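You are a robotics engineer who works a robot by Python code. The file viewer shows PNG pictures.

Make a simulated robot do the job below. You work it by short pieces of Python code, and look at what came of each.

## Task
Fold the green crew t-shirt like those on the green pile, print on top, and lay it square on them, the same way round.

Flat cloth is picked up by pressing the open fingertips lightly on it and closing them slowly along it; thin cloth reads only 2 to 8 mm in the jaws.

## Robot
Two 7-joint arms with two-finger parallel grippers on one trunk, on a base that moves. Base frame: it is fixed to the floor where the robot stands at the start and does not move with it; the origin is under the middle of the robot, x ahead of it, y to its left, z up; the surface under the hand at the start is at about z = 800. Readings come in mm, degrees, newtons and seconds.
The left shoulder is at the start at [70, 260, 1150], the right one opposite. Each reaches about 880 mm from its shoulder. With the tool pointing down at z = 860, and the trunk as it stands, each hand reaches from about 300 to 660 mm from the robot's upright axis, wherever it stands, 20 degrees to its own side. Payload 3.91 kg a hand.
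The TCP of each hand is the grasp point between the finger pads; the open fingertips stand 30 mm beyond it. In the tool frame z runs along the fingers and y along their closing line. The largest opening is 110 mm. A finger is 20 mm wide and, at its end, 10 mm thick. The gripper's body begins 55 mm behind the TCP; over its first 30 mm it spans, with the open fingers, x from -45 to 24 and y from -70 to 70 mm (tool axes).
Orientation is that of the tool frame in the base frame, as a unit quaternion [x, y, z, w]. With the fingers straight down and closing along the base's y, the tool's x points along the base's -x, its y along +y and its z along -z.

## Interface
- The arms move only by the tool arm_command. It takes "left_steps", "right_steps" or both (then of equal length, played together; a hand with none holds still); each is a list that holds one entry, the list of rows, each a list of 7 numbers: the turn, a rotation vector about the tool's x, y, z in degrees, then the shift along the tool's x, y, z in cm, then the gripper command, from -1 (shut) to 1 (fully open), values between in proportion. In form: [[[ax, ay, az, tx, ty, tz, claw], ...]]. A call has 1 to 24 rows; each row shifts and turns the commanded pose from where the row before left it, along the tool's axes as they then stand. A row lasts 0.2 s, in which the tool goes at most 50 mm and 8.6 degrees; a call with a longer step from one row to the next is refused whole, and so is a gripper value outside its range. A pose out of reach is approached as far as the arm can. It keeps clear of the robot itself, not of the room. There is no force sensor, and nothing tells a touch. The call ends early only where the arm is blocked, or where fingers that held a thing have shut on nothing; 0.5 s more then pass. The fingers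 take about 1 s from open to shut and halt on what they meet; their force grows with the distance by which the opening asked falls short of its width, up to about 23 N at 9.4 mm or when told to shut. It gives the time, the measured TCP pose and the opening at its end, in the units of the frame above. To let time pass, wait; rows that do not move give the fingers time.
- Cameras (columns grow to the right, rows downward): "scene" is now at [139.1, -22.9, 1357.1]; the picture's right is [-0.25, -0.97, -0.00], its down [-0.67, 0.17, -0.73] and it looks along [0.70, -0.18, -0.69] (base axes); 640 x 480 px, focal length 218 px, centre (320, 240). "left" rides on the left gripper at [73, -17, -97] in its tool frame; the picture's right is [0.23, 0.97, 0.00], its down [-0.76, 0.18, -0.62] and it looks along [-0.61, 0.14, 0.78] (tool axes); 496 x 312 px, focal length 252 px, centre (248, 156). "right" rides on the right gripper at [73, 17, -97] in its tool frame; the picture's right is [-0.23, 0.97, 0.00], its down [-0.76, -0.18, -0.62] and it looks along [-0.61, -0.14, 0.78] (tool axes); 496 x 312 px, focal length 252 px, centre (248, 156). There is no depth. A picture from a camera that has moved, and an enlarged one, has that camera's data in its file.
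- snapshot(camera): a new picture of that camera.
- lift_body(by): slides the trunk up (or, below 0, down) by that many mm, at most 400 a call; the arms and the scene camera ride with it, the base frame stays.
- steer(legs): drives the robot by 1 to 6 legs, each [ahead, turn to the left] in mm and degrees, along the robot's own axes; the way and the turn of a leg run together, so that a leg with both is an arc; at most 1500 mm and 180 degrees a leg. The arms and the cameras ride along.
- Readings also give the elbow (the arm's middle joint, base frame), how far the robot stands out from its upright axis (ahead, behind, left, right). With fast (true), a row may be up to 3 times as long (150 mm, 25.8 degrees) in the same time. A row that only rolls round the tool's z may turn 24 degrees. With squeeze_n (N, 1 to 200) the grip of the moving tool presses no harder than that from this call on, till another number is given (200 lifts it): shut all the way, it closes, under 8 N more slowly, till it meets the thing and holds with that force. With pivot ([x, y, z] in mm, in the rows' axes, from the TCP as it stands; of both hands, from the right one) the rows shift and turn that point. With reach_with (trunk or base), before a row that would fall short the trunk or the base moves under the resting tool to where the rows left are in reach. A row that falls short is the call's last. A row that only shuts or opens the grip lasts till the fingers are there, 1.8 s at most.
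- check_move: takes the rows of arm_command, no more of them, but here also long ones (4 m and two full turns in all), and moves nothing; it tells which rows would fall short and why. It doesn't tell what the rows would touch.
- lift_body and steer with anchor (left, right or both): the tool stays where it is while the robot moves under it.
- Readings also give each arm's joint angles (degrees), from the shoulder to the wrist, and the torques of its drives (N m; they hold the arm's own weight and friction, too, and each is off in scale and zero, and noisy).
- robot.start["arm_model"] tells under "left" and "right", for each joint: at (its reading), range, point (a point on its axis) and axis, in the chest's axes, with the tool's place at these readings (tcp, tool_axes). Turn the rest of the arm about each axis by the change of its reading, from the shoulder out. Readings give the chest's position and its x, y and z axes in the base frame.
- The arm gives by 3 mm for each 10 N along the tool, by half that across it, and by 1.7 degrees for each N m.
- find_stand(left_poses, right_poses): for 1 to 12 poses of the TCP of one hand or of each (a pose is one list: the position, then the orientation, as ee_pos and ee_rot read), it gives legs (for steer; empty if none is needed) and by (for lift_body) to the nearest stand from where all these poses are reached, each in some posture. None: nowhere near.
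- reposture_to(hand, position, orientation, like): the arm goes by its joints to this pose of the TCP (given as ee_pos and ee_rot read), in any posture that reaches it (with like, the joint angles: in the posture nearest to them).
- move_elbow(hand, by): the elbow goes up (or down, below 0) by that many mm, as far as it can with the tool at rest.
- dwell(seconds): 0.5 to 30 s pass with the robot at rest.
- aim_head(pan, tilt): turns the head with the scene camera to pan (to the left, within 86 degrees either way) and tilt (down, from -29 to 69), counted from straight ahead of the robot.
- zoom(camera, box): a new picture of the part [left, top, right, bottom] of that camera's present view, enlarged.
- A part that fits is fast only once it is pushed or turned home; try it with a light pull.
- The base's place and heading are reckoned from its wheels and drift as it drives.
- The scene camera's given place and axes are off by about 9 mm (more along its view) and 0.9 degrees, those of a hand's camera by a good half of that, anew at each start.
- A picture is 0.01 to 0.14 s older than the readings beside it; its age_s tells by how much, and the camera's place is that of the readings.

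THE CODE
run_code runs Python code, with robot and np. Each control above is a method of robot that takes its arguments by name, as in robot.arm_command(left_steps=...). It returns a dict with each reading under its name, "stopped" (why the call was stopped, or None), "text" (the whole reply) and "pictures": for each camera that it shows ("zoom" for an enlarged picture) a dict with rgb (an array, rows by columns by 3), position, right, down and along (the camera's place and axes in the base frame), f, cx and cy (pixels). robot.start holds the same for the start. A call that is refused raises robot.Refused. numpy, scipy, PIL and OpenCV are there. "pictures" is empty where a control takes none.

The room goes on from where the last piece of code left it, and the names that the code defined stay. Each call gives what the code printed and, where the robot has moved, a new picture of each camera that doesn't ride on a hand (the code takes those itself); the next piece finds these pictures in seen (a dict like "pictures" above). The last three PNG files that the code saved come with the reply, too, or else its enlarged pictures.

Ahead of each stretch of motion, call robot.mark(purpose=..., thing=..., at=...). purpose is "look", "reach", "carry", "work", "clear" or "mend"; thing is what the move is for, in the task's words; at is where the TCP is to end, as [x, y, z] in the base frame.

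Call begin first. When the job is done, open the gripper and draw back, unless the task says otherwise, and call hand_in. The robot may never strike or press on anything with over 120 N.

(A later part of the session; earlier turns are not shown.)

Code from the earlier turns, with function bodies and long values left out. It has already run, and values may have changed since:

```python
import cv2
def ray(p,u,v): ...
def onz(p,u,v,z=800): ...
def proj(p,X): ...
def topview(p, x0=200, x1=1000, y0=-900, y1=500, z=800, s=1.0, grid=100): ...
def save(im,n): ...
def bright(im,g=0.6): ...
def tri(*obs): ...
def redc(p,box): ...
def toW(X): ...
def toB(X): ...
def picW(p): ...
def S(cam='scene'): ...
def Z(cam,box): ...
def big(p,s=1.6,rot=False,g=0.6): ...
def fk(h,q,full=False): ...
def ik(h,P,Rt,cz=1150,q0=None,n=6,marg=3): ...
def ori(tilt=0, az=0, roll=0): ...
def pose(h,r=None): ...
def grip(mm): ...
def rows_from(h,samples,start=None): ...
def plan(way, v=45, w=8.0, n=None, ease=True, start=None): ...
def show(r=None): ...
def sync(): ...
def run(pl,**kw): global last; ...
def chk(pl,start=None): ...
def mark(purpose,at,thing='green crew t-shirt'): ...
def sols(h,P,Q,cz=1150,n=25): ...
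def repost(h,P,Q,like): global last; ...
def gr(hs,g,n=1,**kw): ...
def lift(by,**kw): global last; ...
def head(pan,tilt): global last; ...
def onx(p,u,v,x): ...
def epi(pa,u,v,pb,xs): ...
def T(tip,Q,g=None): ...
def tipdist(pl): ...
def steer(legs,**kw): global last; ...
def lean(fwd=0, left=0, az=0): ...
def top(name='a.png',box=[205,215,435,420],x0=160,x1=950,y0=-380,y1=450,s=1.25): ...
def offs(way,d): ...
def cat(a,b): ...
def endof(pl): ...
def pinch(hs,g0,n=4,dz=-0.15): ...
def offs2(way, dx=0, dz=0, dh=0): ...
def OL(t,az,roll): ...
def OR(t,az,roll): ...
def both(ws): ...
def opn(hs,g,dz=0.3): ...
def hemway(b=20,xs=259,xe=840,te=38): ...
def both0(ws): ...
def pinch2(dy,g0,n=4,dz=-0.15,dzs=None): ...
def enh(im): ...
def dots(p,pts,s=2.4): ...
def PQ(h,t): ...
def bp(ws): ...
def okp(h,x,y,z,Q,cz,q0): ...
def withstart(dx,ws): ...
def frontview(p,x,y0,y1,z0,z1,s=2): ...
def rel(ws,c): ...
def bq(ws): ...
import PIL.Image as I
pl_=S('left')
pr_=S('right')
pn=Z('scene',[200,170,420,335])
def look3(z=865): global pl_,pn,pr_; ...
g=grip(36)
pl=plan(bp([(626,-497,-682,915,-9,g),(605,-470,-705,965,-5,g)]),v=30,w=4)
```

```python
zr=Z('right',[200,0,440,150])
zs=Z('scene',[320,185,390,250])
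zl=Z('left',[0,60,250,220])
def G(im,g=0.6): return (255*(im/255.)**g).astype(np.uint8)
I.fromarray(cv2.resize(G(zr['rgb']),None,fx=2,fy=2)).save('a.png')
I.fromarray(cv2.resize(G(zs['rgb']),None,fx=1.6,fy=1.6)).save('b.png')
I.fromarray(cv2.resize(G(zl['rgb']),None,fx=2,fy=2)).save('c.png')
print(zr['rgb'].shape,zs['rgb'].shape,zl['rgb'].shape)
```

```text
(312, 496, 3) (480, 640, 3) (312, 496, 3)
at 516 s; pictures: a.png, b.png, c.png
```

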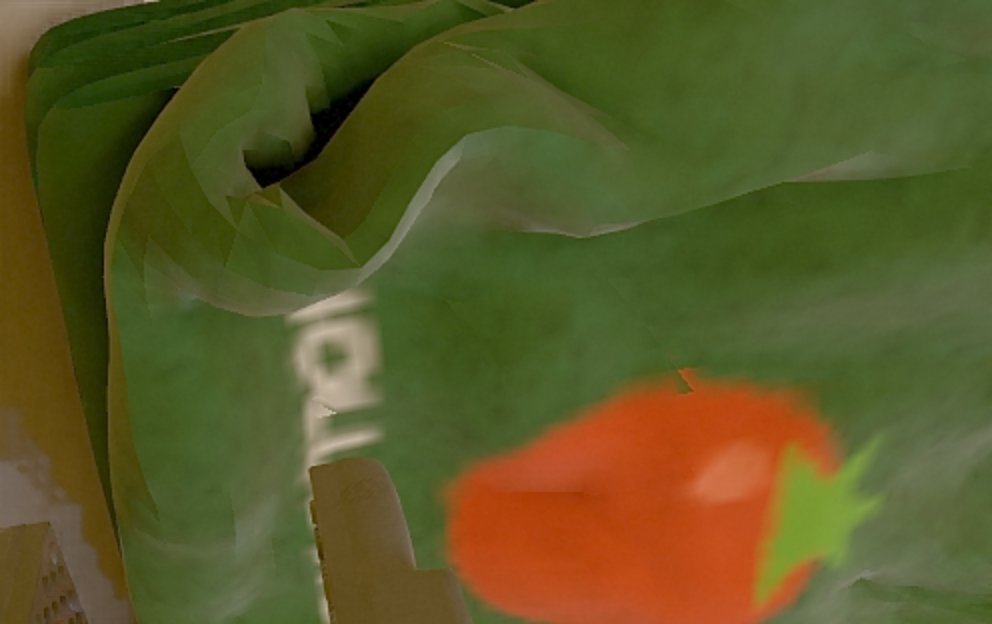

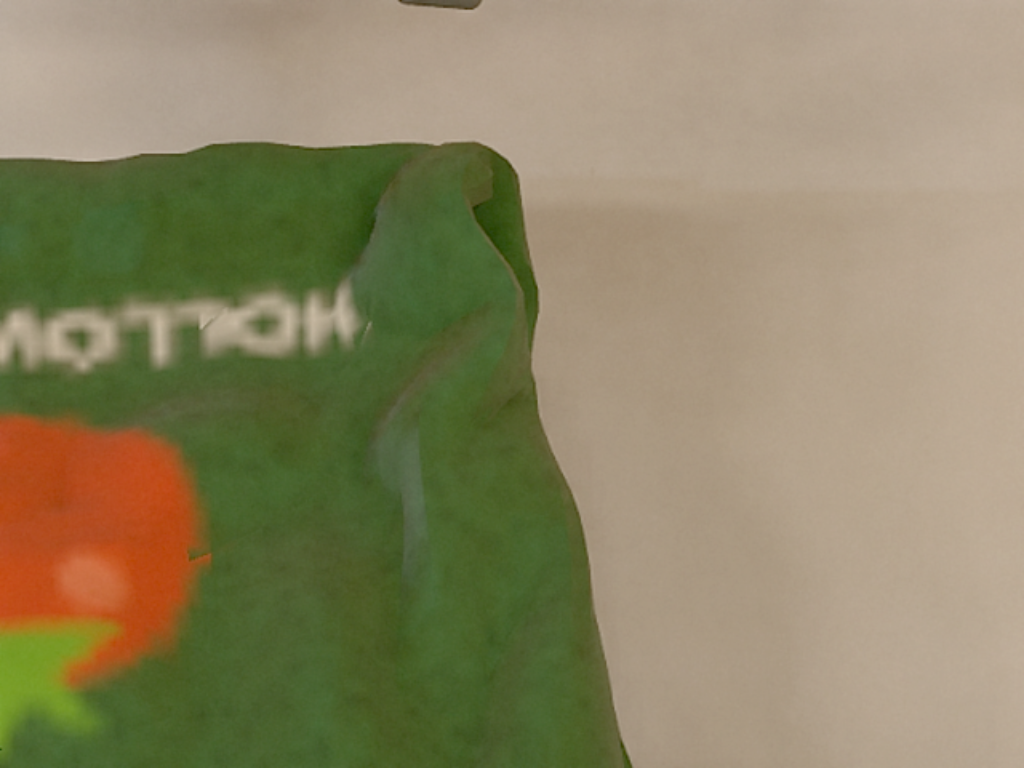

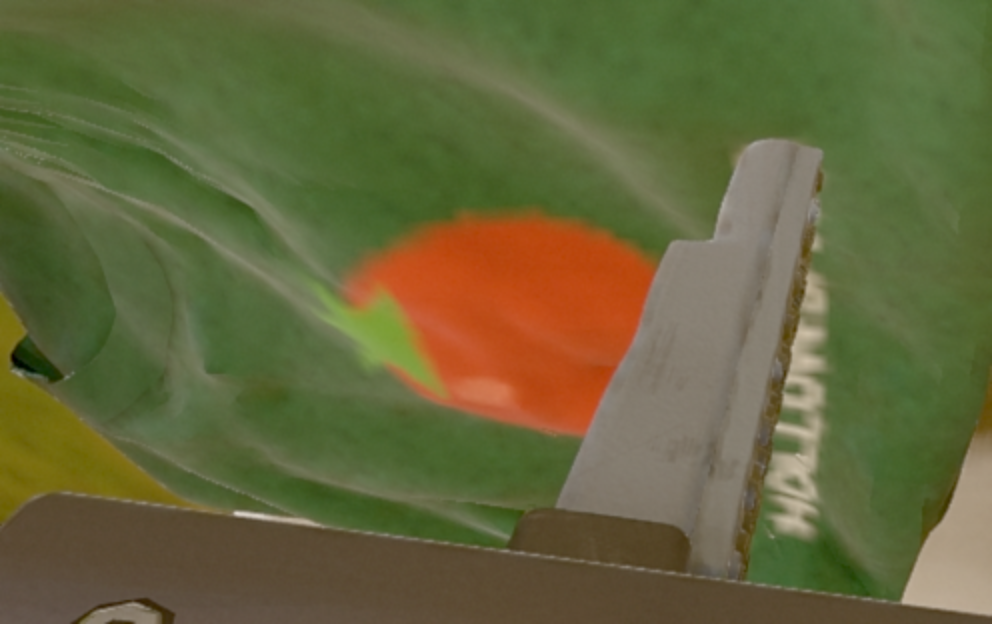

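```python
print('notch',tri((zr,685/2,380/2),(zs,198/1.6,557/1.6)))
print('L mark',tri((zr,322/2,412/2),(zs,210/1.6,320/1.6)))
print('curl',tri((zr,245/2,195/2),(zs,472/1.6,207/1.6)))
print('curl2',tri((zr,355/2,265/2),(zs,472/1.6,207/1.6)))
print('ridge',tri((zr,462/2,137/2),(zs,515/1.6,290/1.6)))
print('ridge b',tri((zr,585/2,236/2),(zs,420/1.6,430/1.6)))
print('pile corner',onz(zr,35/2,110/2,850),onz(zr,30/2,55/2,810))
for z in (870,880,890,900,910):
    print(z,[onz(zr,u/2,v/2,z).round()[:2].tolist() for u,v in ((245,195),(355,265),(462,137),(270,15),(110,250))])
print(zr['position'], pl_['position'])
save(np.hstack([big(pl_,1.8),big(pr_,1.8)]),'a.png')
```

```text
notch (array([ 487.6, -648.1,  883.4]), [4.5, 4.5])
L mark (array([ 570.4, -654.3,  875.8]), [4.8, 4.8])
curl (array([ 584.6, -719.8,  900.8]), [4.8, 4.8])
curl2 (array([ 568.8, -714.6,  918.7]), [6.8, 6.8])
ridge (array([ 549.1, -725.5,  908.1]), [5.1, 5.1])
ridge b (array([ 519.1, -698.9,  894.4]), [8.2, 8.2])
pile corner [ 622.43267764 -718.41711907  850.        ] [ 623.52737604 -716.67080077  810.        ]
870 [[584.0, -701.0], [562.0, -681.0], [539.0, -704.0], [575.0, -733.0], [613.0, -696.0]]
880 [[585.0, -706.0], [564.0, -687.0], [542.0, -708.0], [577.0, -736.0], [613.0, -701.0]]
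890 [[586.0, -710.0], [566.0, -692.0], [545.0, -713.0], [578.0, -739.0], [612.0, -705.0]]
900 [[587.0, -715.0], [568.0, -698.0], [549.0, -717.0], [579.0, -742.0], [612.0, -710.0]]
910 [[588.0, -719.0], [570.0, -703.0], [552.0, -721.0], [581.0, -745.0], [611.0, -715.0]]
[ 604.2812614  -796.52938246 1079.2       ] [ 604.83384236 -377.11180456 1079.2       ]
at 516 s; pictures: a.png
```

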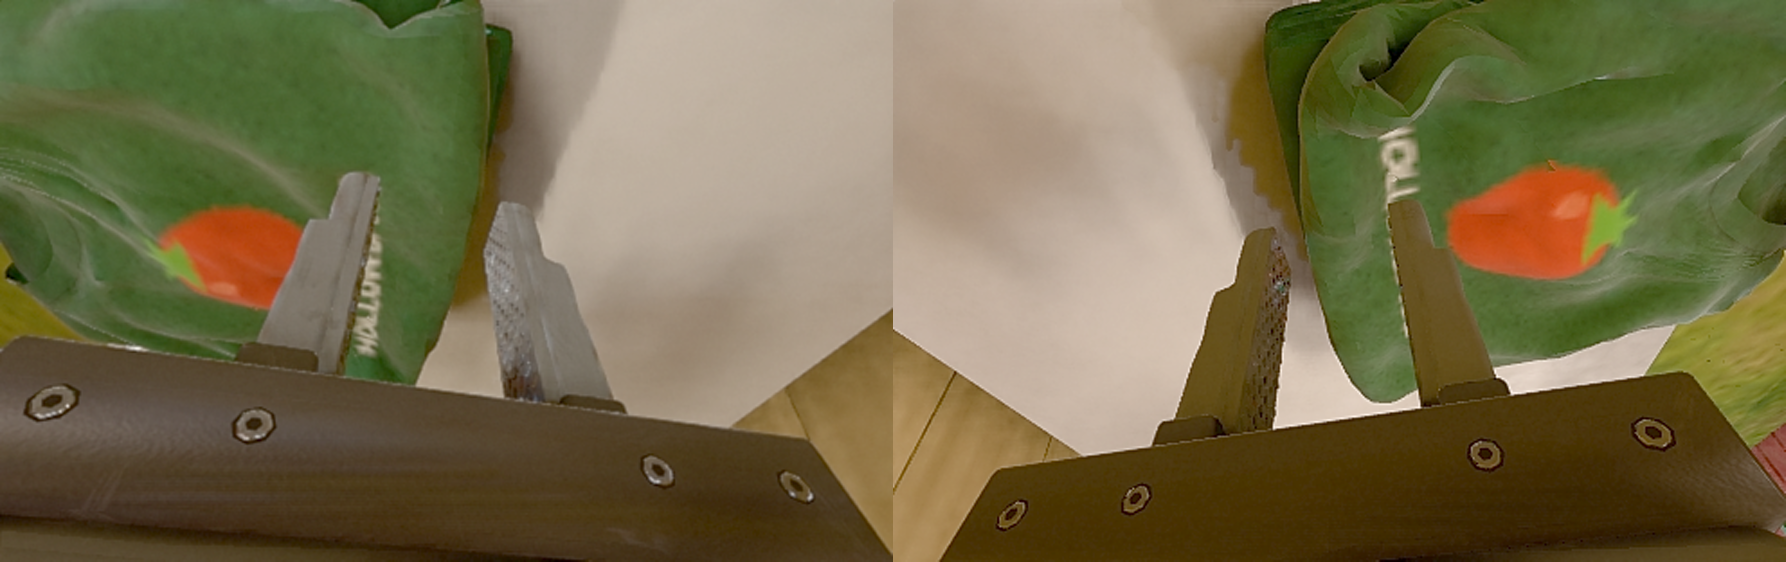

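```python
g=grip(18)
QR=PQ('right',-5)
pr1=plan({'right':[T([580,-678,915],QR,g),T([577,-680,888],QR,g)]},v=25,w=4)
st={'right':list(pr1['right'][-1])}
pr2=plan({'right':[T([577,-715,886],QR,g),T([577,-748,881],QR,g),T([575,-762,905],QR,g)]},v=13,w=4,start=st)
prr=cat(pr1,pr2)
N=len(prr['right'])
pll=plan({'left':[T([480,-410,945],PQ('left',-3),grip(60)),T([405,-385,885],PQ('left',0),grip(60))]},n=N)
pl={**prr,**pll}
if 'every row' in chk(pl):
    mark('work',[575,-757,935])
    run(pl)
show(); look3(875)
```

```text
14 rows: every row is in reach
left [ 404.8 -380.3  914.5] z [-0.01 -0.16 -0.99] y [ 1.   -0.07 -0.  ] gap 59.8 err [-0.4  0.  -0.1] 0.4 q [109, 43, -119, 129, -60, 3, 79]
right [ 578.  -766.2  933.2] z [-0.1   0.16 -0.98] y [-0.99 -0.07  0.09] gap 17.6 err [ 0.2  0.6 -1.3] 0.4 q [109, 13, -127, 80, -53, 32, 66]
t 519.2 chest [ -11. -623. 1179.] stopped None
at 519 s; pictures: scene, h.png, t.png
```

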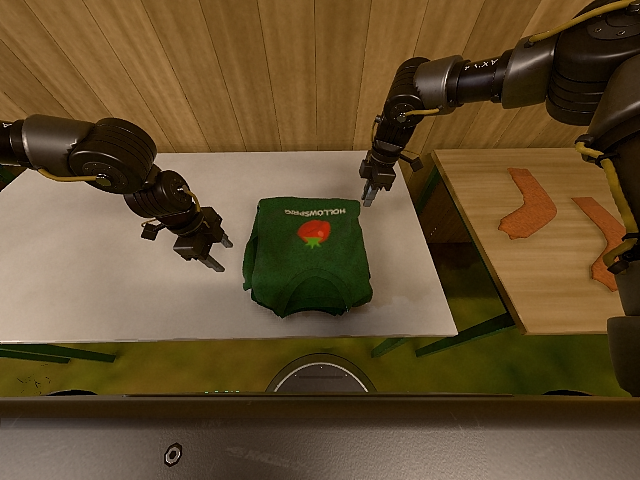

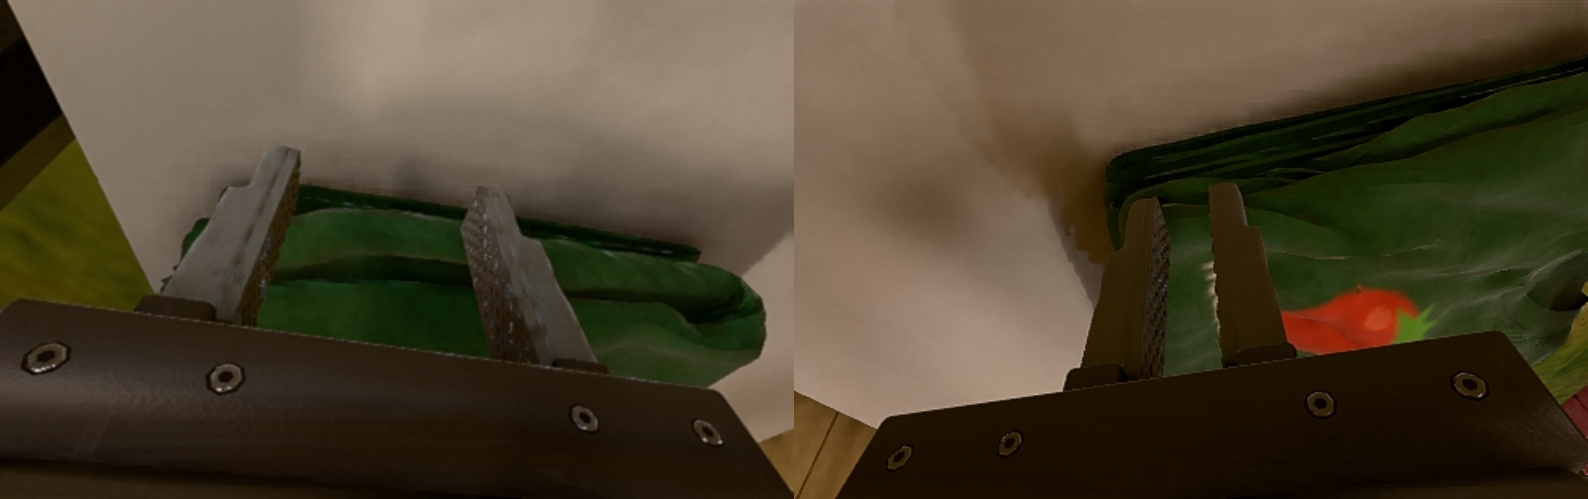

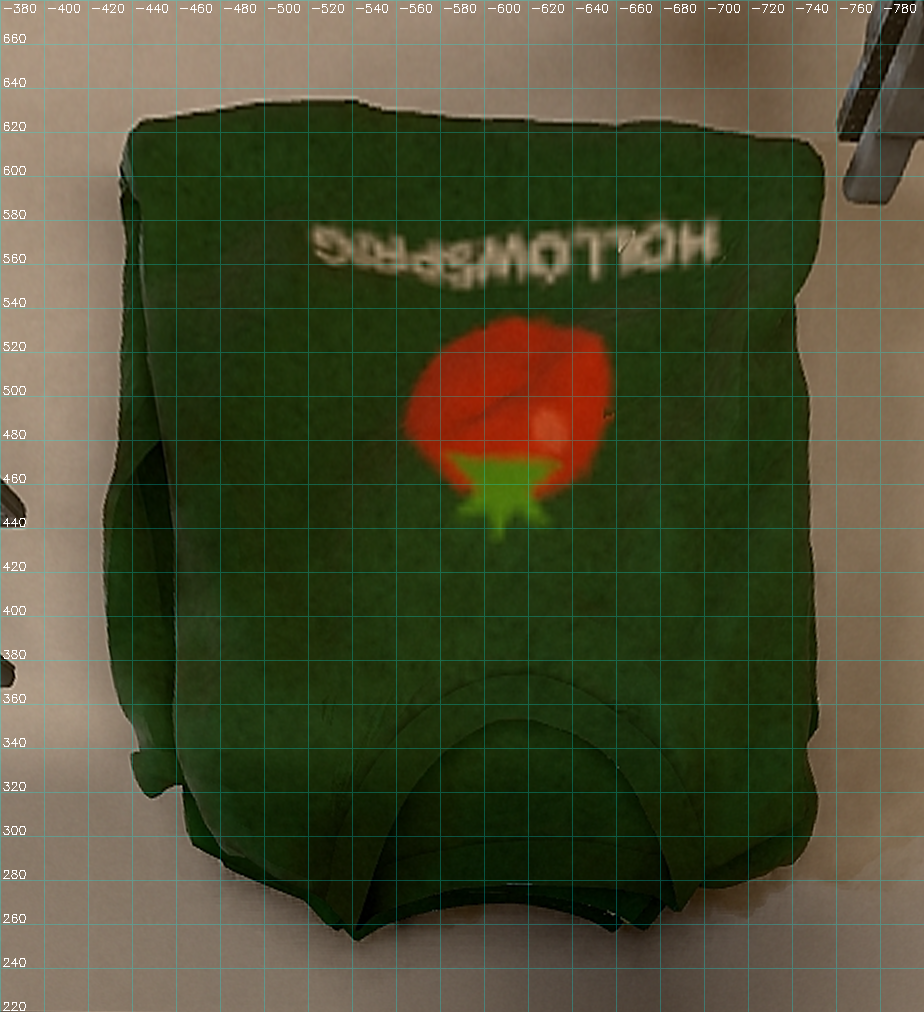

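```python
zl=Z('left',[90,80,490,260])
save(big(zl,2.6,g=.5),'a.png')
zs=Z('scene',[215,215,295,305]); save(big(zs,1.6,g=.5),'b.png')
zr=Z('right',[170,20,496,230]); save(big(zr,2.4,g=.5),'c.png')
print(zl['position'],zr['position'])
```

```text
[ 393.85155877 -292.0534363   998.9       ] [ 574.38886817 -853.56204702 1018.3       ]
at 519 s; pictures: a.png, b.png, c.png
```

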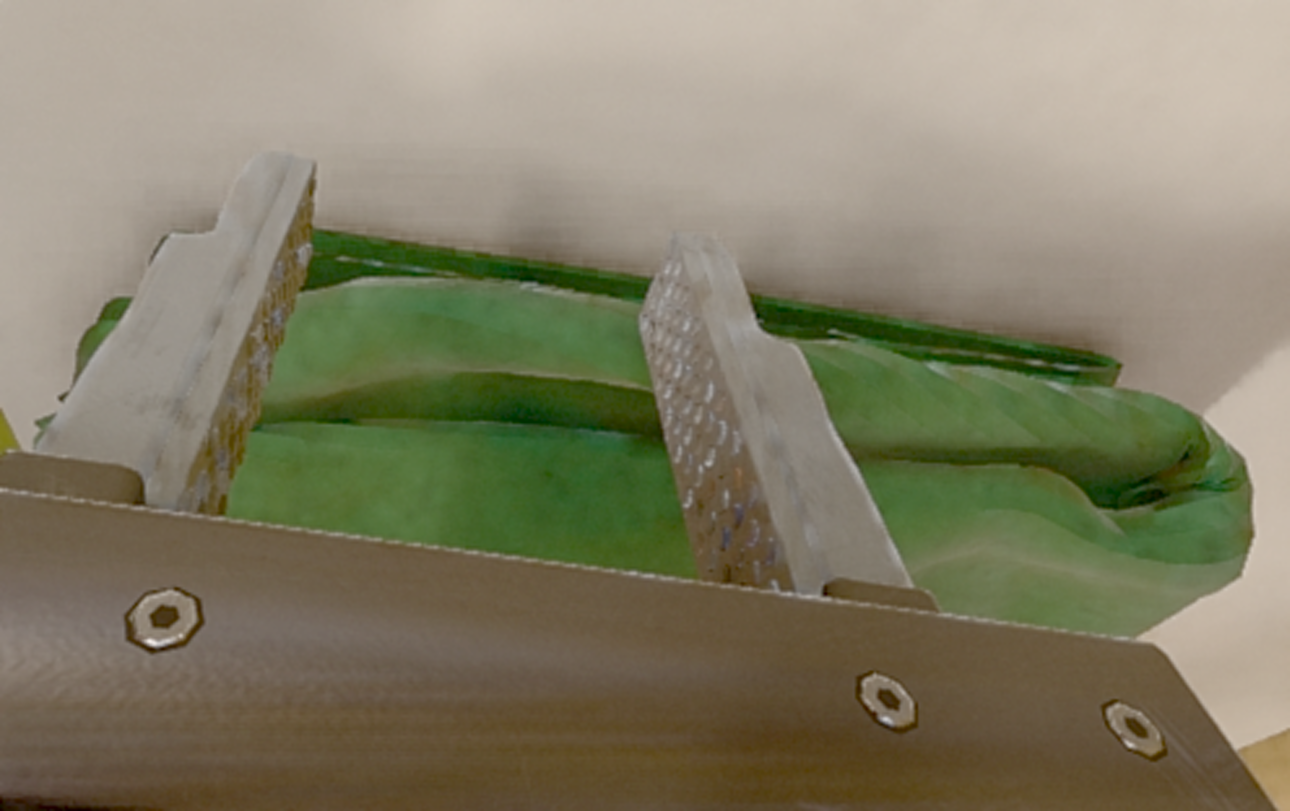

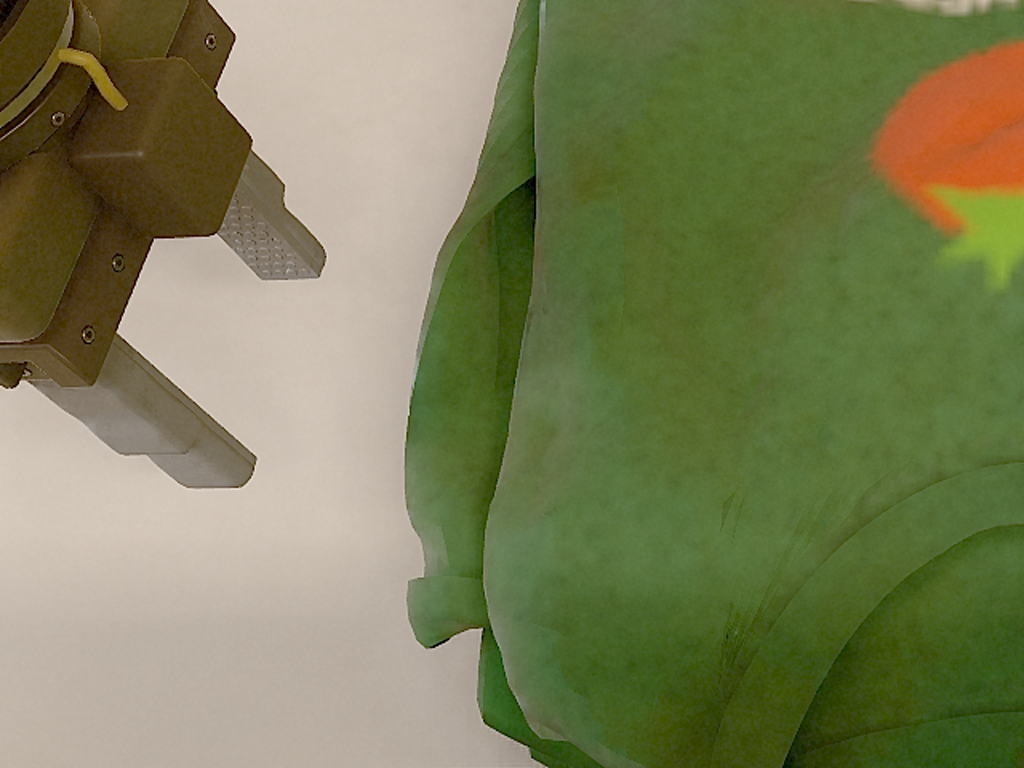

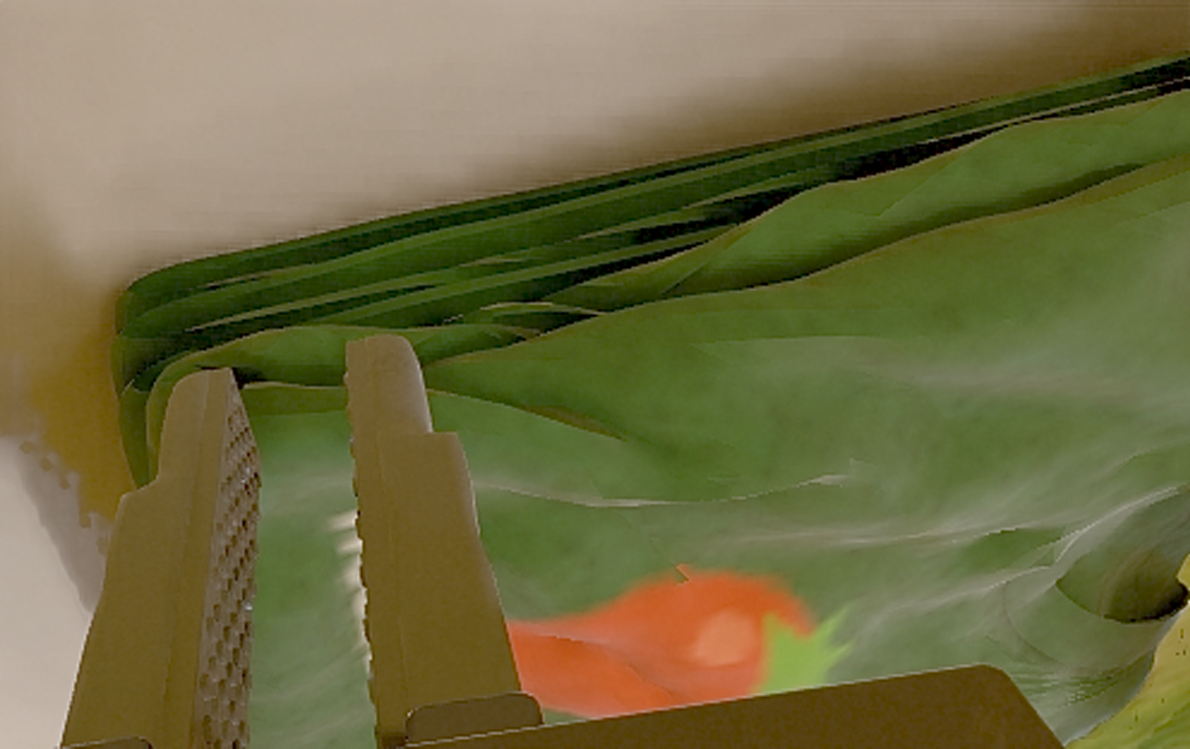

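```python
s=2.6
for name,(u,v) in dict(pilebottom=(470,250),low=(450,280),ridge=(470,372),topedge=(480,422),low2=(800,342),top2=(950,462),low3=(1050,385),corner=(1250,500),pilecorner=(1118,365)).items():
    print(name,[ (z,onz(zl,u/s,v/s,z).round()[:2].tolist()) for z in (800,840,850,860,870,880,890)])
for name,(u,v) in dict(sil=(412,400),sil2=(440,250),tab=(408,600),top=(512,400),top2=(535,200),pile=(480,700)).items():
    print(name,[ (z,onz(zs,u/1.6,v/1.6,z).round()[:2].tolist()) for z in (830,850,860,870,880,890)])
```

```text
pilebottom [(800, [400.0, -459.0]), (840, [399.0, -425.0]), (850, [399.0, -417.0]), (860, [398.0, -409.0]), (870, [398.0, -400.0]), (880, [398.0, -392.0]), (890, [397.0, -383.0])]
low [(800, [395.0, -473.0]), (840, [395.0, -437.0]), (850, [395.0, -427.0]), (860, [395.0, -418.0]), (870, [395.0, -409.0]), (880, [395.0, -400.0]), (890, [395.0, -391.0])]
ridge [(800, [407.0, -517.0]), (840, [405.0, -472.0]), (850, [404.0, -460.0]), (860, [403.0, -449.0]), (870, [403.0, -438.0]), (880, [402.0, -426.0]), (890, [401.0, -415.0])]
topedge [(800, [415.0, -545.0]), (840, [411.0, -494.0]), (850, [410.0, -482.0]), (860, [409.0, -469.0]), (870, [408.0, -456.0]), (880, [406.0, -444.0]), (890, [405.0, -431.0])]
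low2 [(800, [518.0, -479.0]), (840, [493.0, -441.0]), (850, [487.0, -432.0]), (860, [481.0, -422.0]), (870, [474.0, -413.0]), (880, [468.0, -404.0]), (890, [462.0, -394.0])]
top2 [(800, [606.0, -533.0]), (840, [563.0, -484.0]), (850, [552.0, -472.0]), (860, [542.0, -460.0]), (870, [531.0, -448.0]), (880, [520.0, -436.0]), (890, [510.0, -424.0])]
low3 [(800, [614.0, -482.0]), (840, [570.0, -444.0]), (850, [559.0, -435.0]), (860, [548.0, -425.0]), (870, [537.0, -415.0]), (880, [526.0, -406.0]), (890, [515.0, -396.0])]
corner [(800, [740.0, -532.0]), (840, [670.0, -484.0]), (850, [653.0, -472.0]), (860, [635.0, -460.0]), (870, [618.0, -448.0]), (880, [601.0, -436.0]), (890, [583.0, -424.0])]
pilecorner [(800, [630.0, -468.0]), (840, [583.0, -433.0]), (850, [571.0, -424.0]), (860, [559.0, -415.0]), (870, [547.0, -406.0]), (880, [535.0, -397.0]), (890, [523.0, -389.0])]
sil [(830, [421.0, -412.0]), (850, [410.0, -419.0]), (860, [404.0, -423.0]), (870, [399.0, -427.0]), (880, [393.0, -431.0]), (890, [388.0, -435.0])]
sil2 [(830, [481.0, -410.0]), (850, [467.0, -418.0]), (860, [461.0, -422.0]), (870, [454.0, -426.0]), (880, [447.0, -430.0]), (890, [440.0, -434.0])]
tab [(830, [351.0, -424.0]), (850, [342.0, -431.0]), (860, [338.0, -435.0]), (870, [334.0, -439.0]), (880, [329.0, -442.0]), (890, [325.0, -446.0])]
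top [(830, [421.0, -445.0]), (850, [410.0, -451.0]), (860, [404.0, -455.0]), (870, [398.0, -458.0]), (880, [393.0, -461.0]), (890, [387.0, -465.0])]
top2 [(830, [502.0, -440.0]), (850, [488.0, -447.0]), (860, [481.0, -450.0]), (870, [473.0, -453.0]), (880, [466.0, -457.0]), (890, [459.0, -460.0])]
pile [(830, [319.0, -451.0]), (850, [311.0, -458.0]), (860, [308.0, -461.0]), (870, [304.0, -464.0]), (880, [300.0, -467.0]), (890, [296.0, -471.0])]
at 519 s; pictures: none, as the robot has not moved
```

```python
s=2.4
for name,(u,v) in dict(b1=(200,258),b2=(600,178),b3=(1000,95),top=(500,275),e1=(800,192),e2=(1020,125),e3=(1185,92),t1=(600,315),t2=(950,225),f=(300,326)).items():
    print(name,[ (z,onz(zr,u/s,v/s,z).round()[:2].tolist()) for z in (800,840,850,860,870)])
save(topview(pn,220,680,-800,-380,z=855,s=2.2,grid=20),'t.png')
```

```text
b1 [(800, [599.0, -718.0]), (840, [594.0, -743.0]), (850, [593.0, -749.0]), (860, [592.0, -756.0]), (870, [591.0, -762.0])]
b2 [(800, [487.0, -718.0]), (840, [503.0, -743.0]), (850, [507.0, -749.0]), (860, [511.0, -755.0]), (870, [515.0, -761.0])]
b3 [(800, [379.0, -718.0]), (840, [415.0, -743.0]), (850, [424.0, -749.0]), (860, [432.0, -755.0]), (870, [441.0, -761.0])]
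top [(800, [515.0, -693.0]), (840, [526.0, -722.0]), (850, [528.0, -730.0]), (860, [531.0, -737.0]), (870, [534.0, -744.0])]
e1 [(800, [428.0, -700.0]), (840, [455.0, -728.0]), (850, [462.0, -735.0]), (860, [468.0, -742.0]), (870, [475.0, -749.0])]
e2 [(800, [369.0, -707.0]), (840, [407.0, -734.0]), (850, [416.0, -741.0]), (860, [425.0, -748.0]), (870, [435.0, -754.0])]
e3 [(800, [324.0, -707.0]), (840, [370.0, -734.0]), (850, [381.0, -741.0]), (860, [392.0, -747.0]), (870, [404.0, -754.0])]
t1 [(800, [483.0, -670.0]), (840, [500.0, -704.0]), (850, [504.0, -712.0]), (860, [508.0, -721.0]), (870, [512.0, -729.0])]
t2 [(800, [377.0, -678.0]), (840, [413.0, -710.0]), (850, [422.0, -718.0]), (860, [432.0, -726.0]), (870, [441.0, -734.0])]
f [(800, [575.0, -689.0]), (840, [575.0, -719.0]), (850, [575.0, -727.0]), (860, [575.0, -734.0]), (870, [575.0, -742.0])]
at 519 s; pictures: t.png
```

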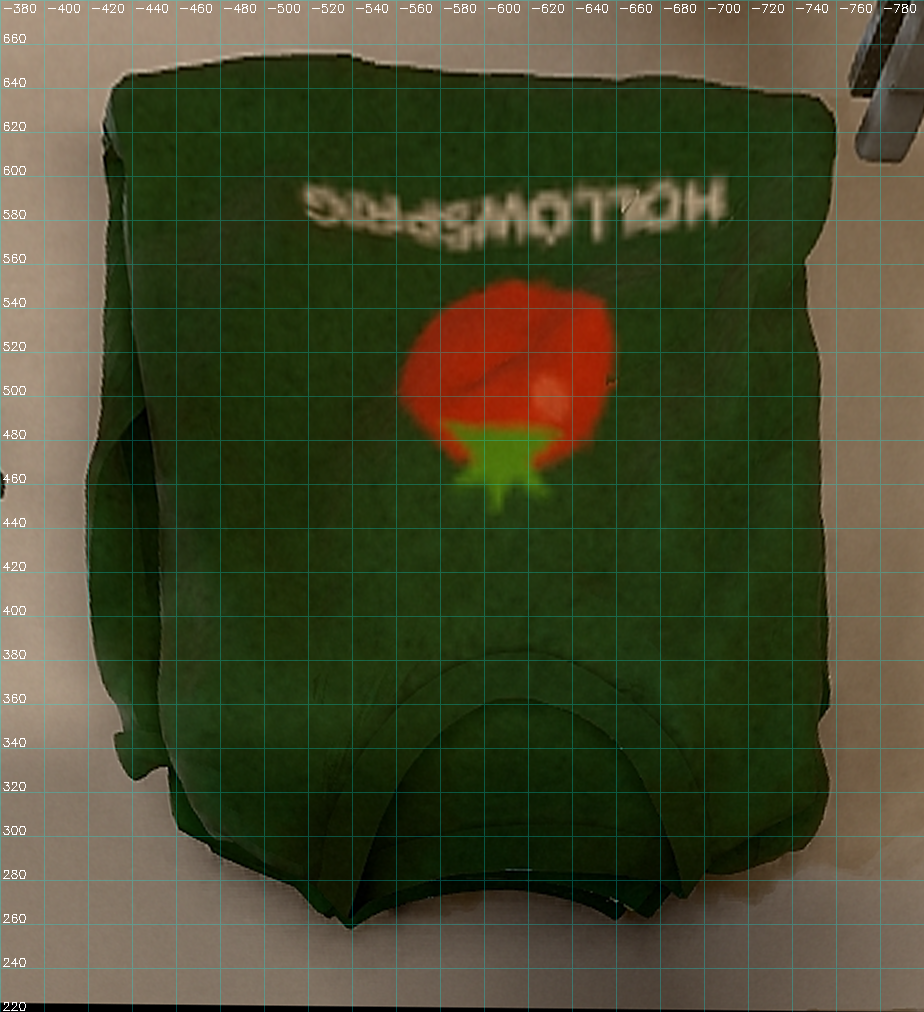

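```python
g=grip(76)
QL=PQ('left',0); QR=PQ('right',0)
pa=plan({'left':[T([398,-388,875],QL,g),T([393,-398,851],QL,g)],'right':[T([430,-785,895],QR,g),T([368,-778,848],QR,g)]},v=40,w=5)
pb=plan({'left':[T([393,-454,852],QL,g)],'right':[T([368,-742,848],QR,g)]},v=10,start=endof(pa))
pl=cat(pa,pb)
if 'every row' in chk(pl):
    mark('work',[393,-449,882])
    run(pl)
show(); look3(865)
```

```text
14 rows: every row is in reach
left [ 392.9 -449.5  881.5] z [-0.   -0.16 -0.99] y [ 1.   -0.07  0.01] gap 76.8 err [-0.3 -0.2 -0.1] 0.2 q [103, 31, -118, 129, -58, -5, 90]
right [ 367.8 -746.1  877.9] z [-0.01  0.15 -0.99] y [-1.   -0.07 -0.  ] gap 76.3 err [-0.4  0.6  0.3] 0.2 q [106, 18, -123, 130, -50, -7, 100]
t 522.8 chest [ -11. -623. 1179.] stopped None
at 523 s; pictures: scene, h.png, t.png
```

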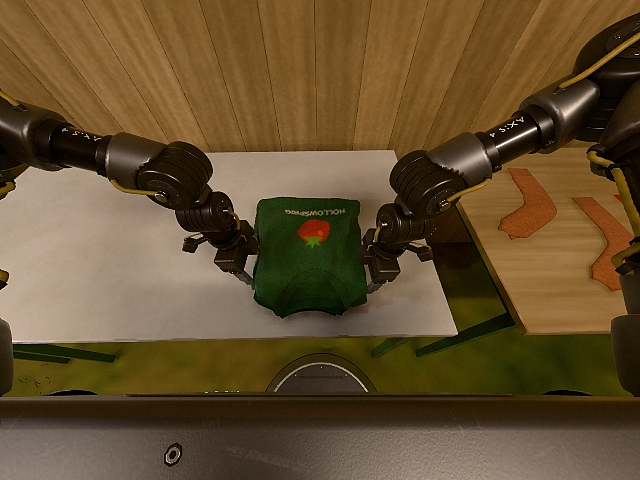

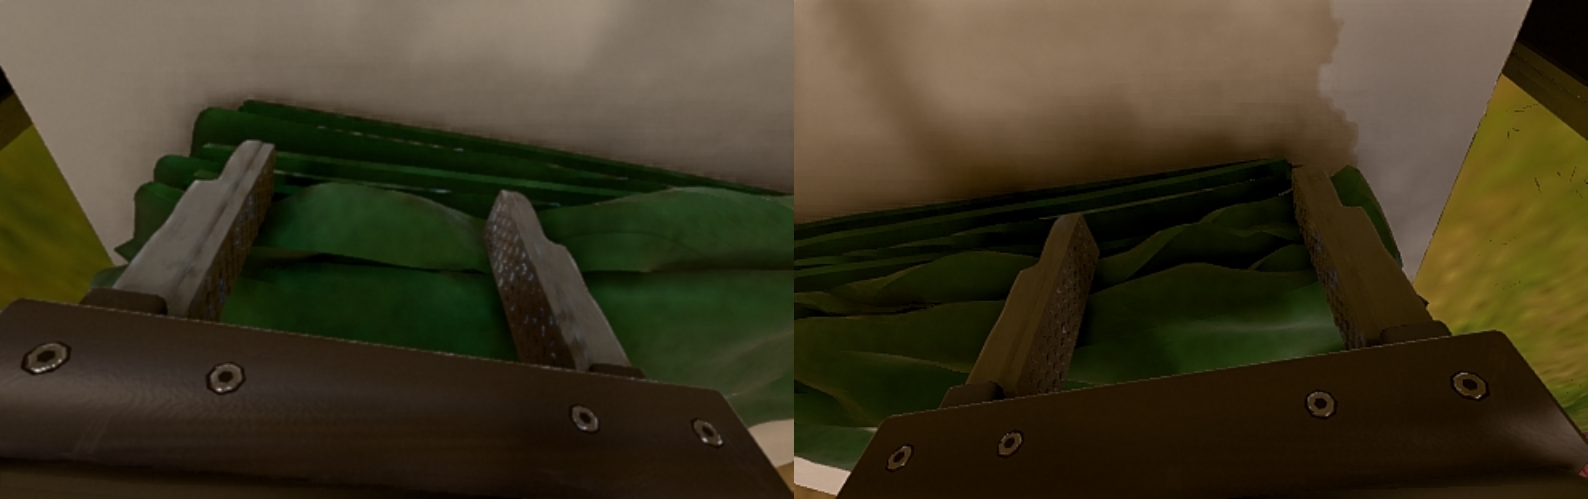

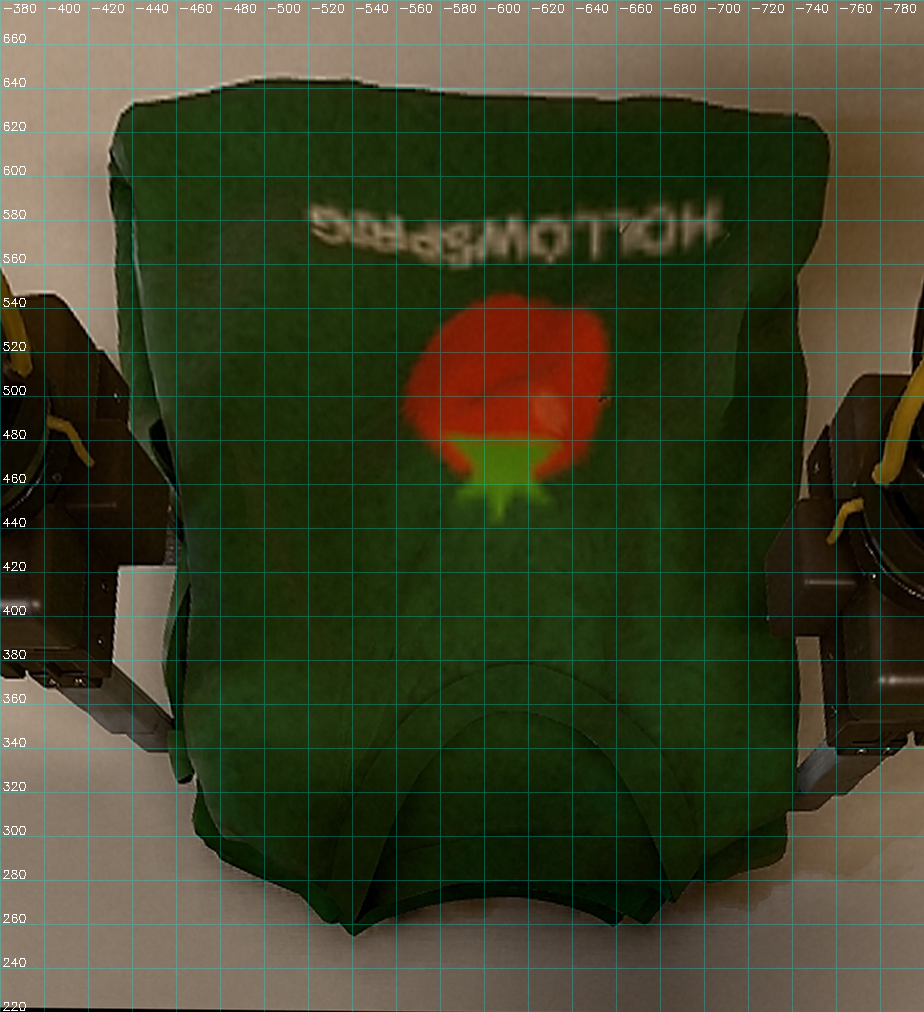

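```python
pa=plan({'left':[T([393,-425,853],QL,g),T([430,-400,858],QL,g),T([520,-398,858],QL,g)],'right':[T([368,-770,849],QR,g),T([410,-785,856],QR,g),T([520,-785,858],QR,g)]},v=28,w=5)
if 'every row' in chk(pa):
    mark('reach',[520,-393,888])
    run(pa)
show(); look3(868)
```

```text
8 rows: every row is in reach
left [ 520.  -392.9  887.6] z [-0.   -0.16 -0.99] y [ 1.   -0.07  0.01] gap 75.8 err [-0.2  0.4 -0. ] 0.2 q [104, 34, -120, 102, -58, 10, 64]
right [ 519.7 -788.7  887.7] z [-0.01  0.16 -0.99] y [-1.   -0.08 -0.  ] gap 76.3 err [-0.5  1.   0.1] 0.3 q [107, 22, -126, 100, -49, 13, 73]
t 526.2 chest [ -11. -623. 1179.] stopped None
at 526 s; pictures: scene, h.png, t.png
```

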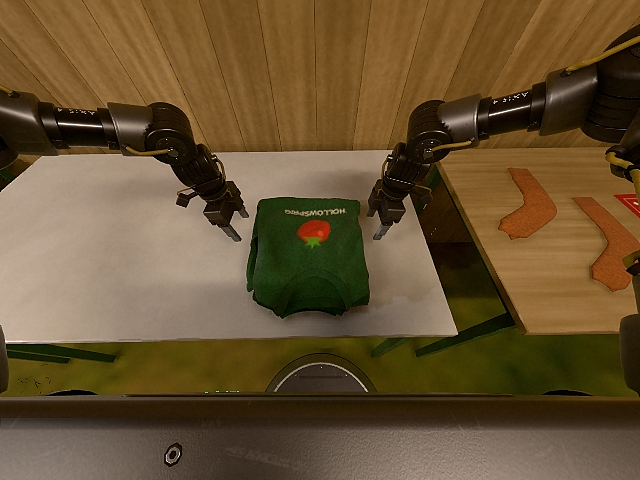

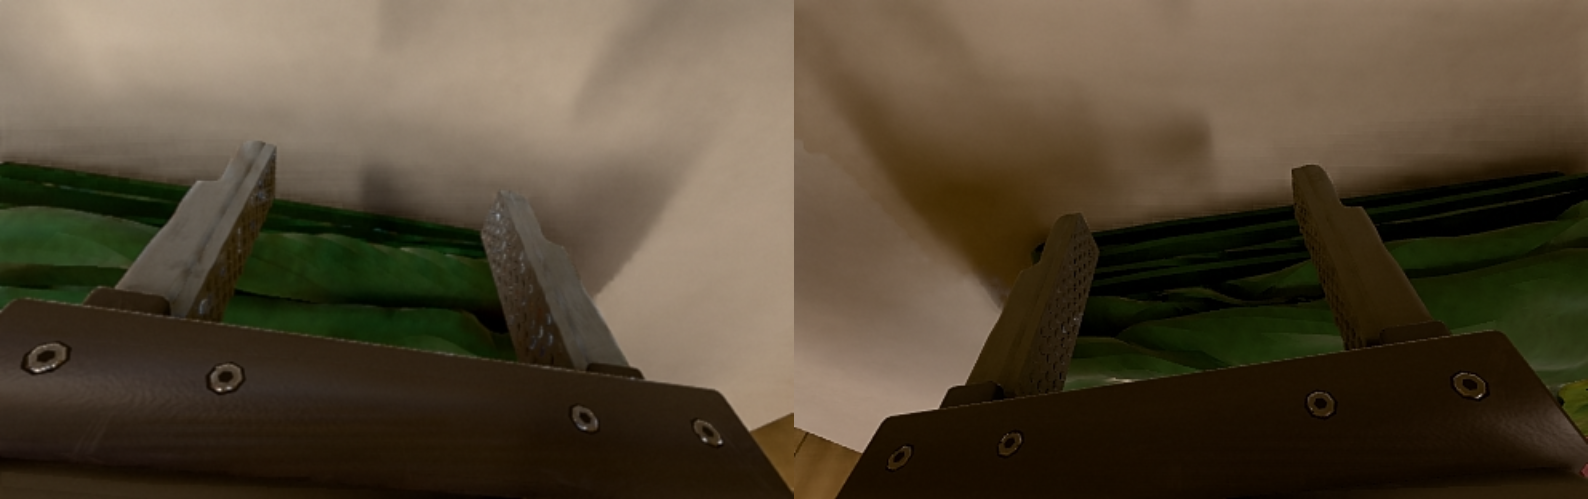

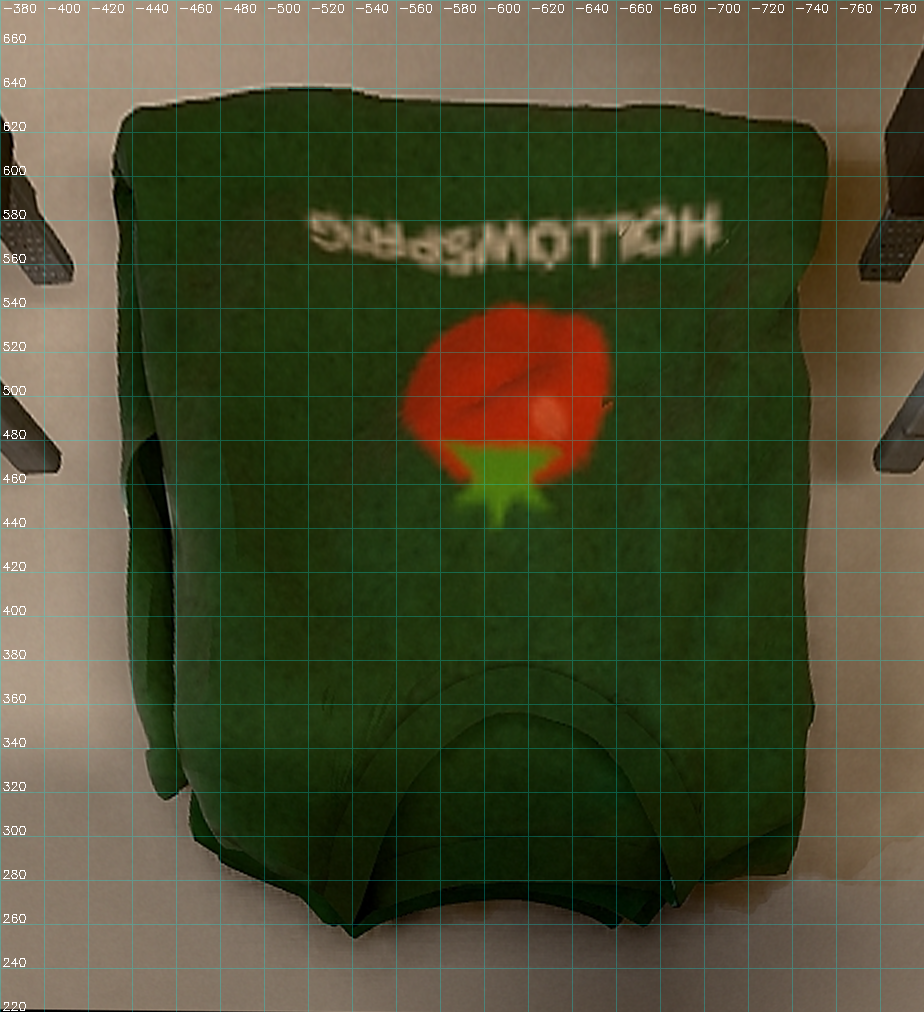

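```python
pa=plan({'left':[T([505,-375,920],QL,grip(95)),T([450,-320,1000],QL,1.0)],'right':[T([505,-808,920],QR,grip(95)),T([450,-865,1000],QR,1.0)]},v=40,w=5)
if 'every row' in chk(pa):
    mark('clear',[450,-315,1030])
    run(pa)
show()
pl_=S('left'); pr_=S('right')
save(np.hstack([big(pl_,1.8),big(pr_,1.8)]),'h.png')
pn=Z('scene',[200,170,420,335])
save(big(pn,1.6,g=.7),'a.png')
save(topview(pn,220,680,-800,-380,z=872,s=2.2,grid=20),'t.png')
```

```text
6 rows: every row is in reach
left [ 450.  -315.1 1029.5] z [-0.01 -0.16 -0.99] y [ 1.   -0.07  0.  ] gap 108.0 err [-0.2  0.1 -0.1] 0.2 q [125, 50, -118, 118, -70, 23, 65]
right [ 450.1 -869.  1029.7] z [-0.    0.16 -0.99] y [-1.   -0.07 -0.01] gap 108.0 err [-0.1  0.7  0.1] 0.1 q [128, 38, -123, 120, -59, 23, 76]
t 527.9 chest [ -10. -623. 1179.] stopped None
at 528 s; pictures: scene, h.png, a.png, t.png
```

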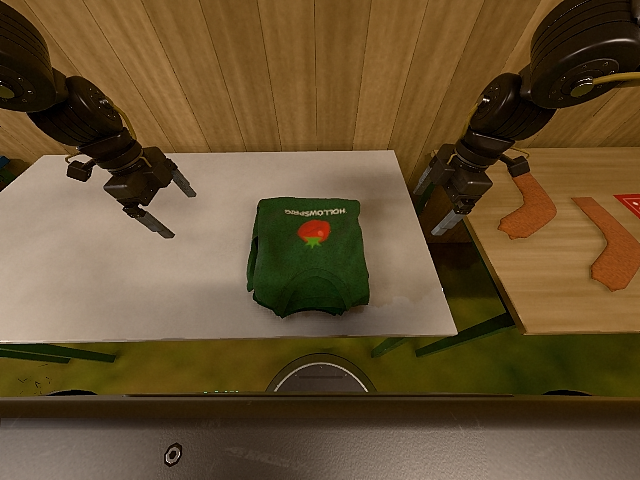

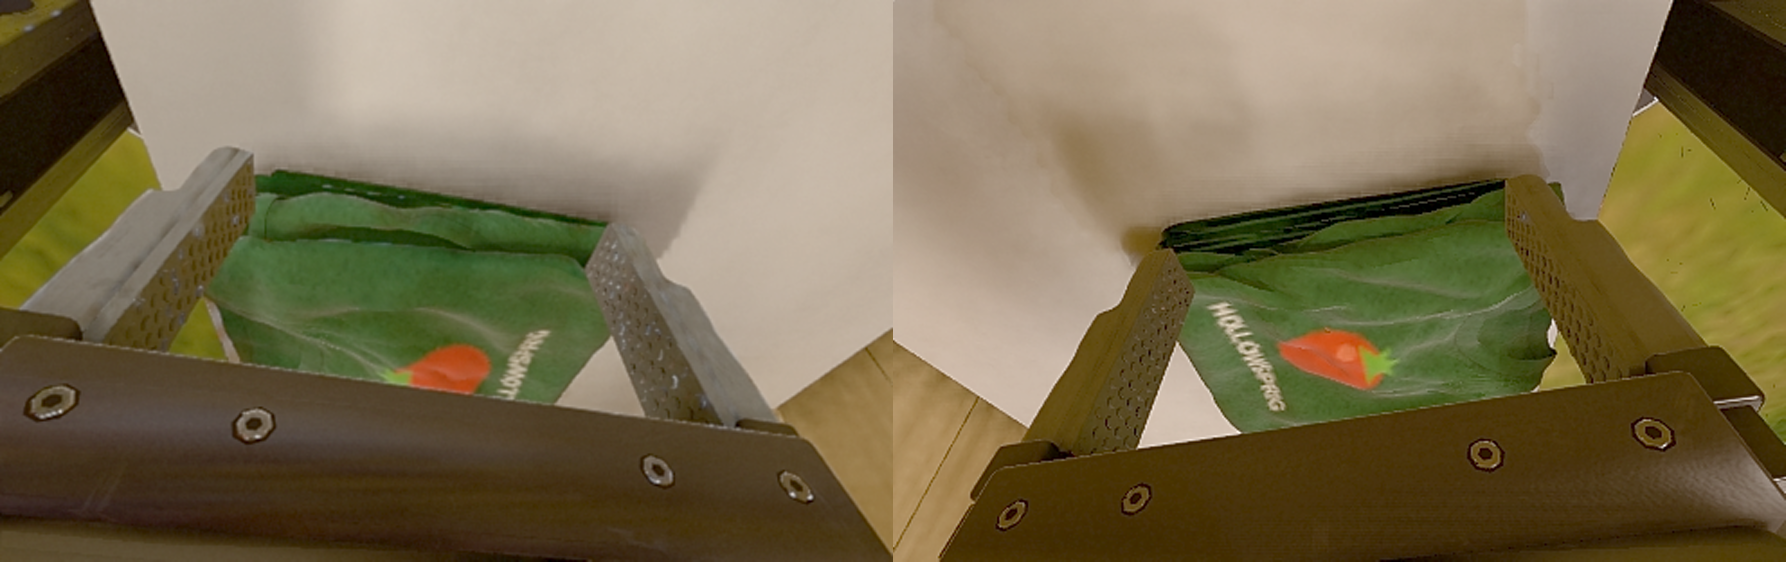

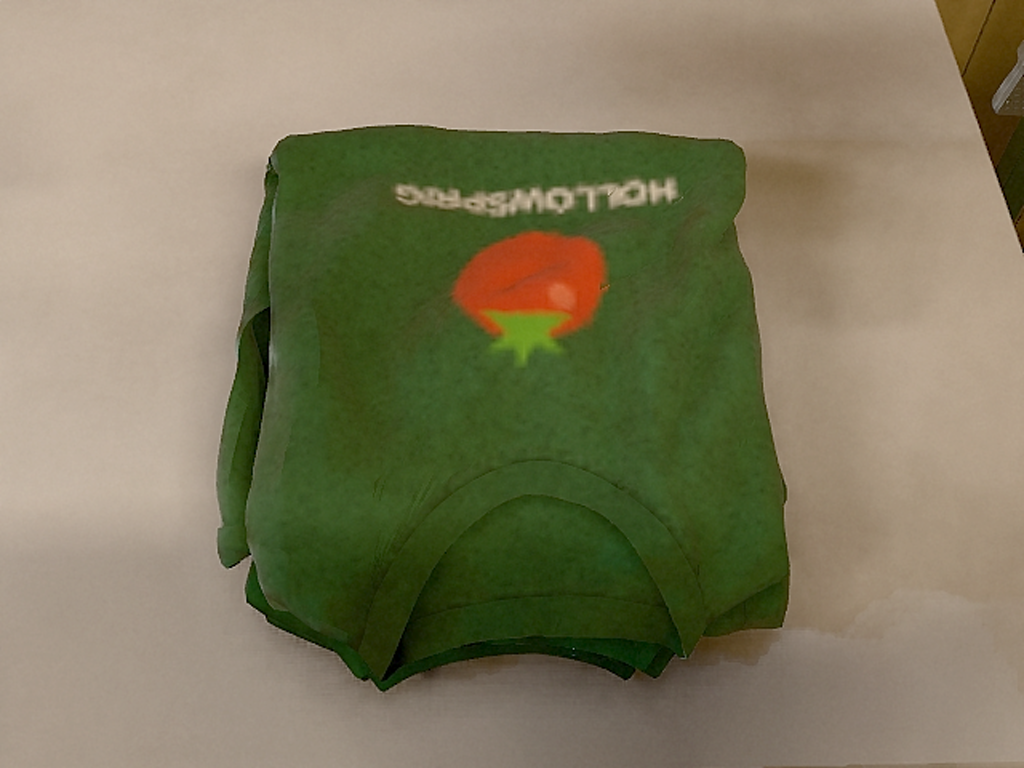

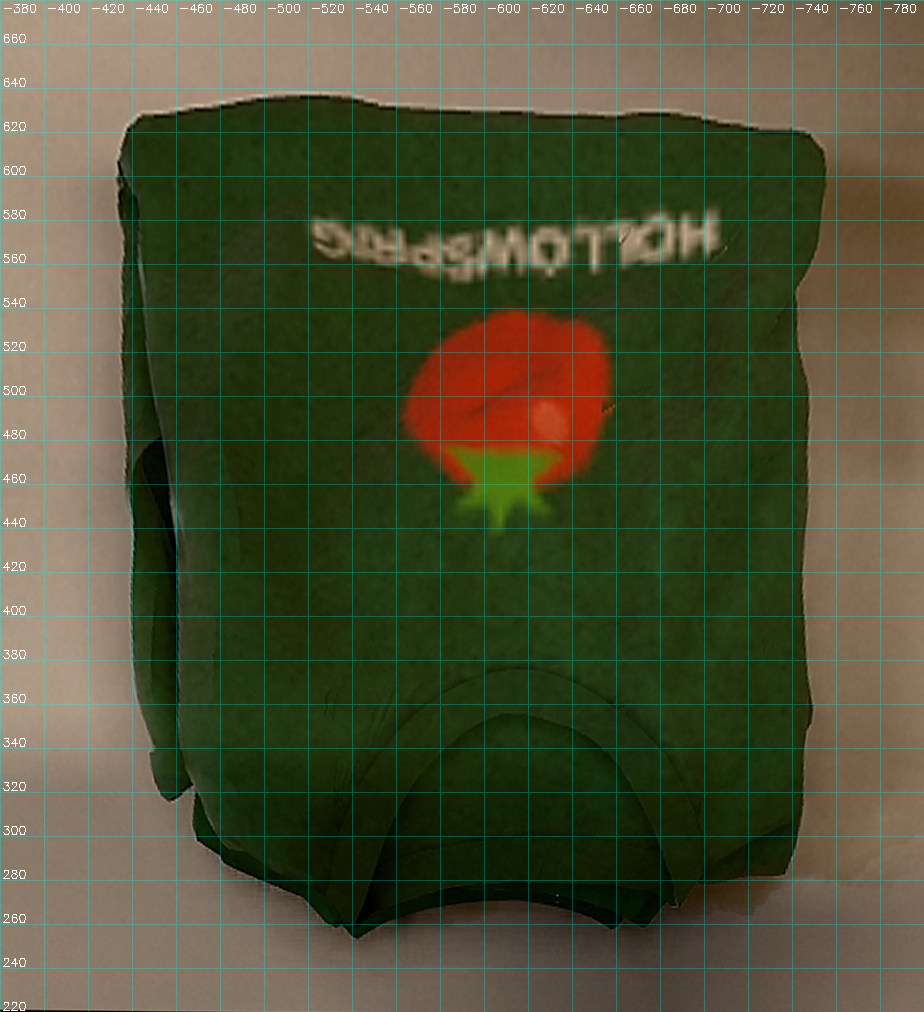

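Request:
hand_in()

```text
Handed in.
```

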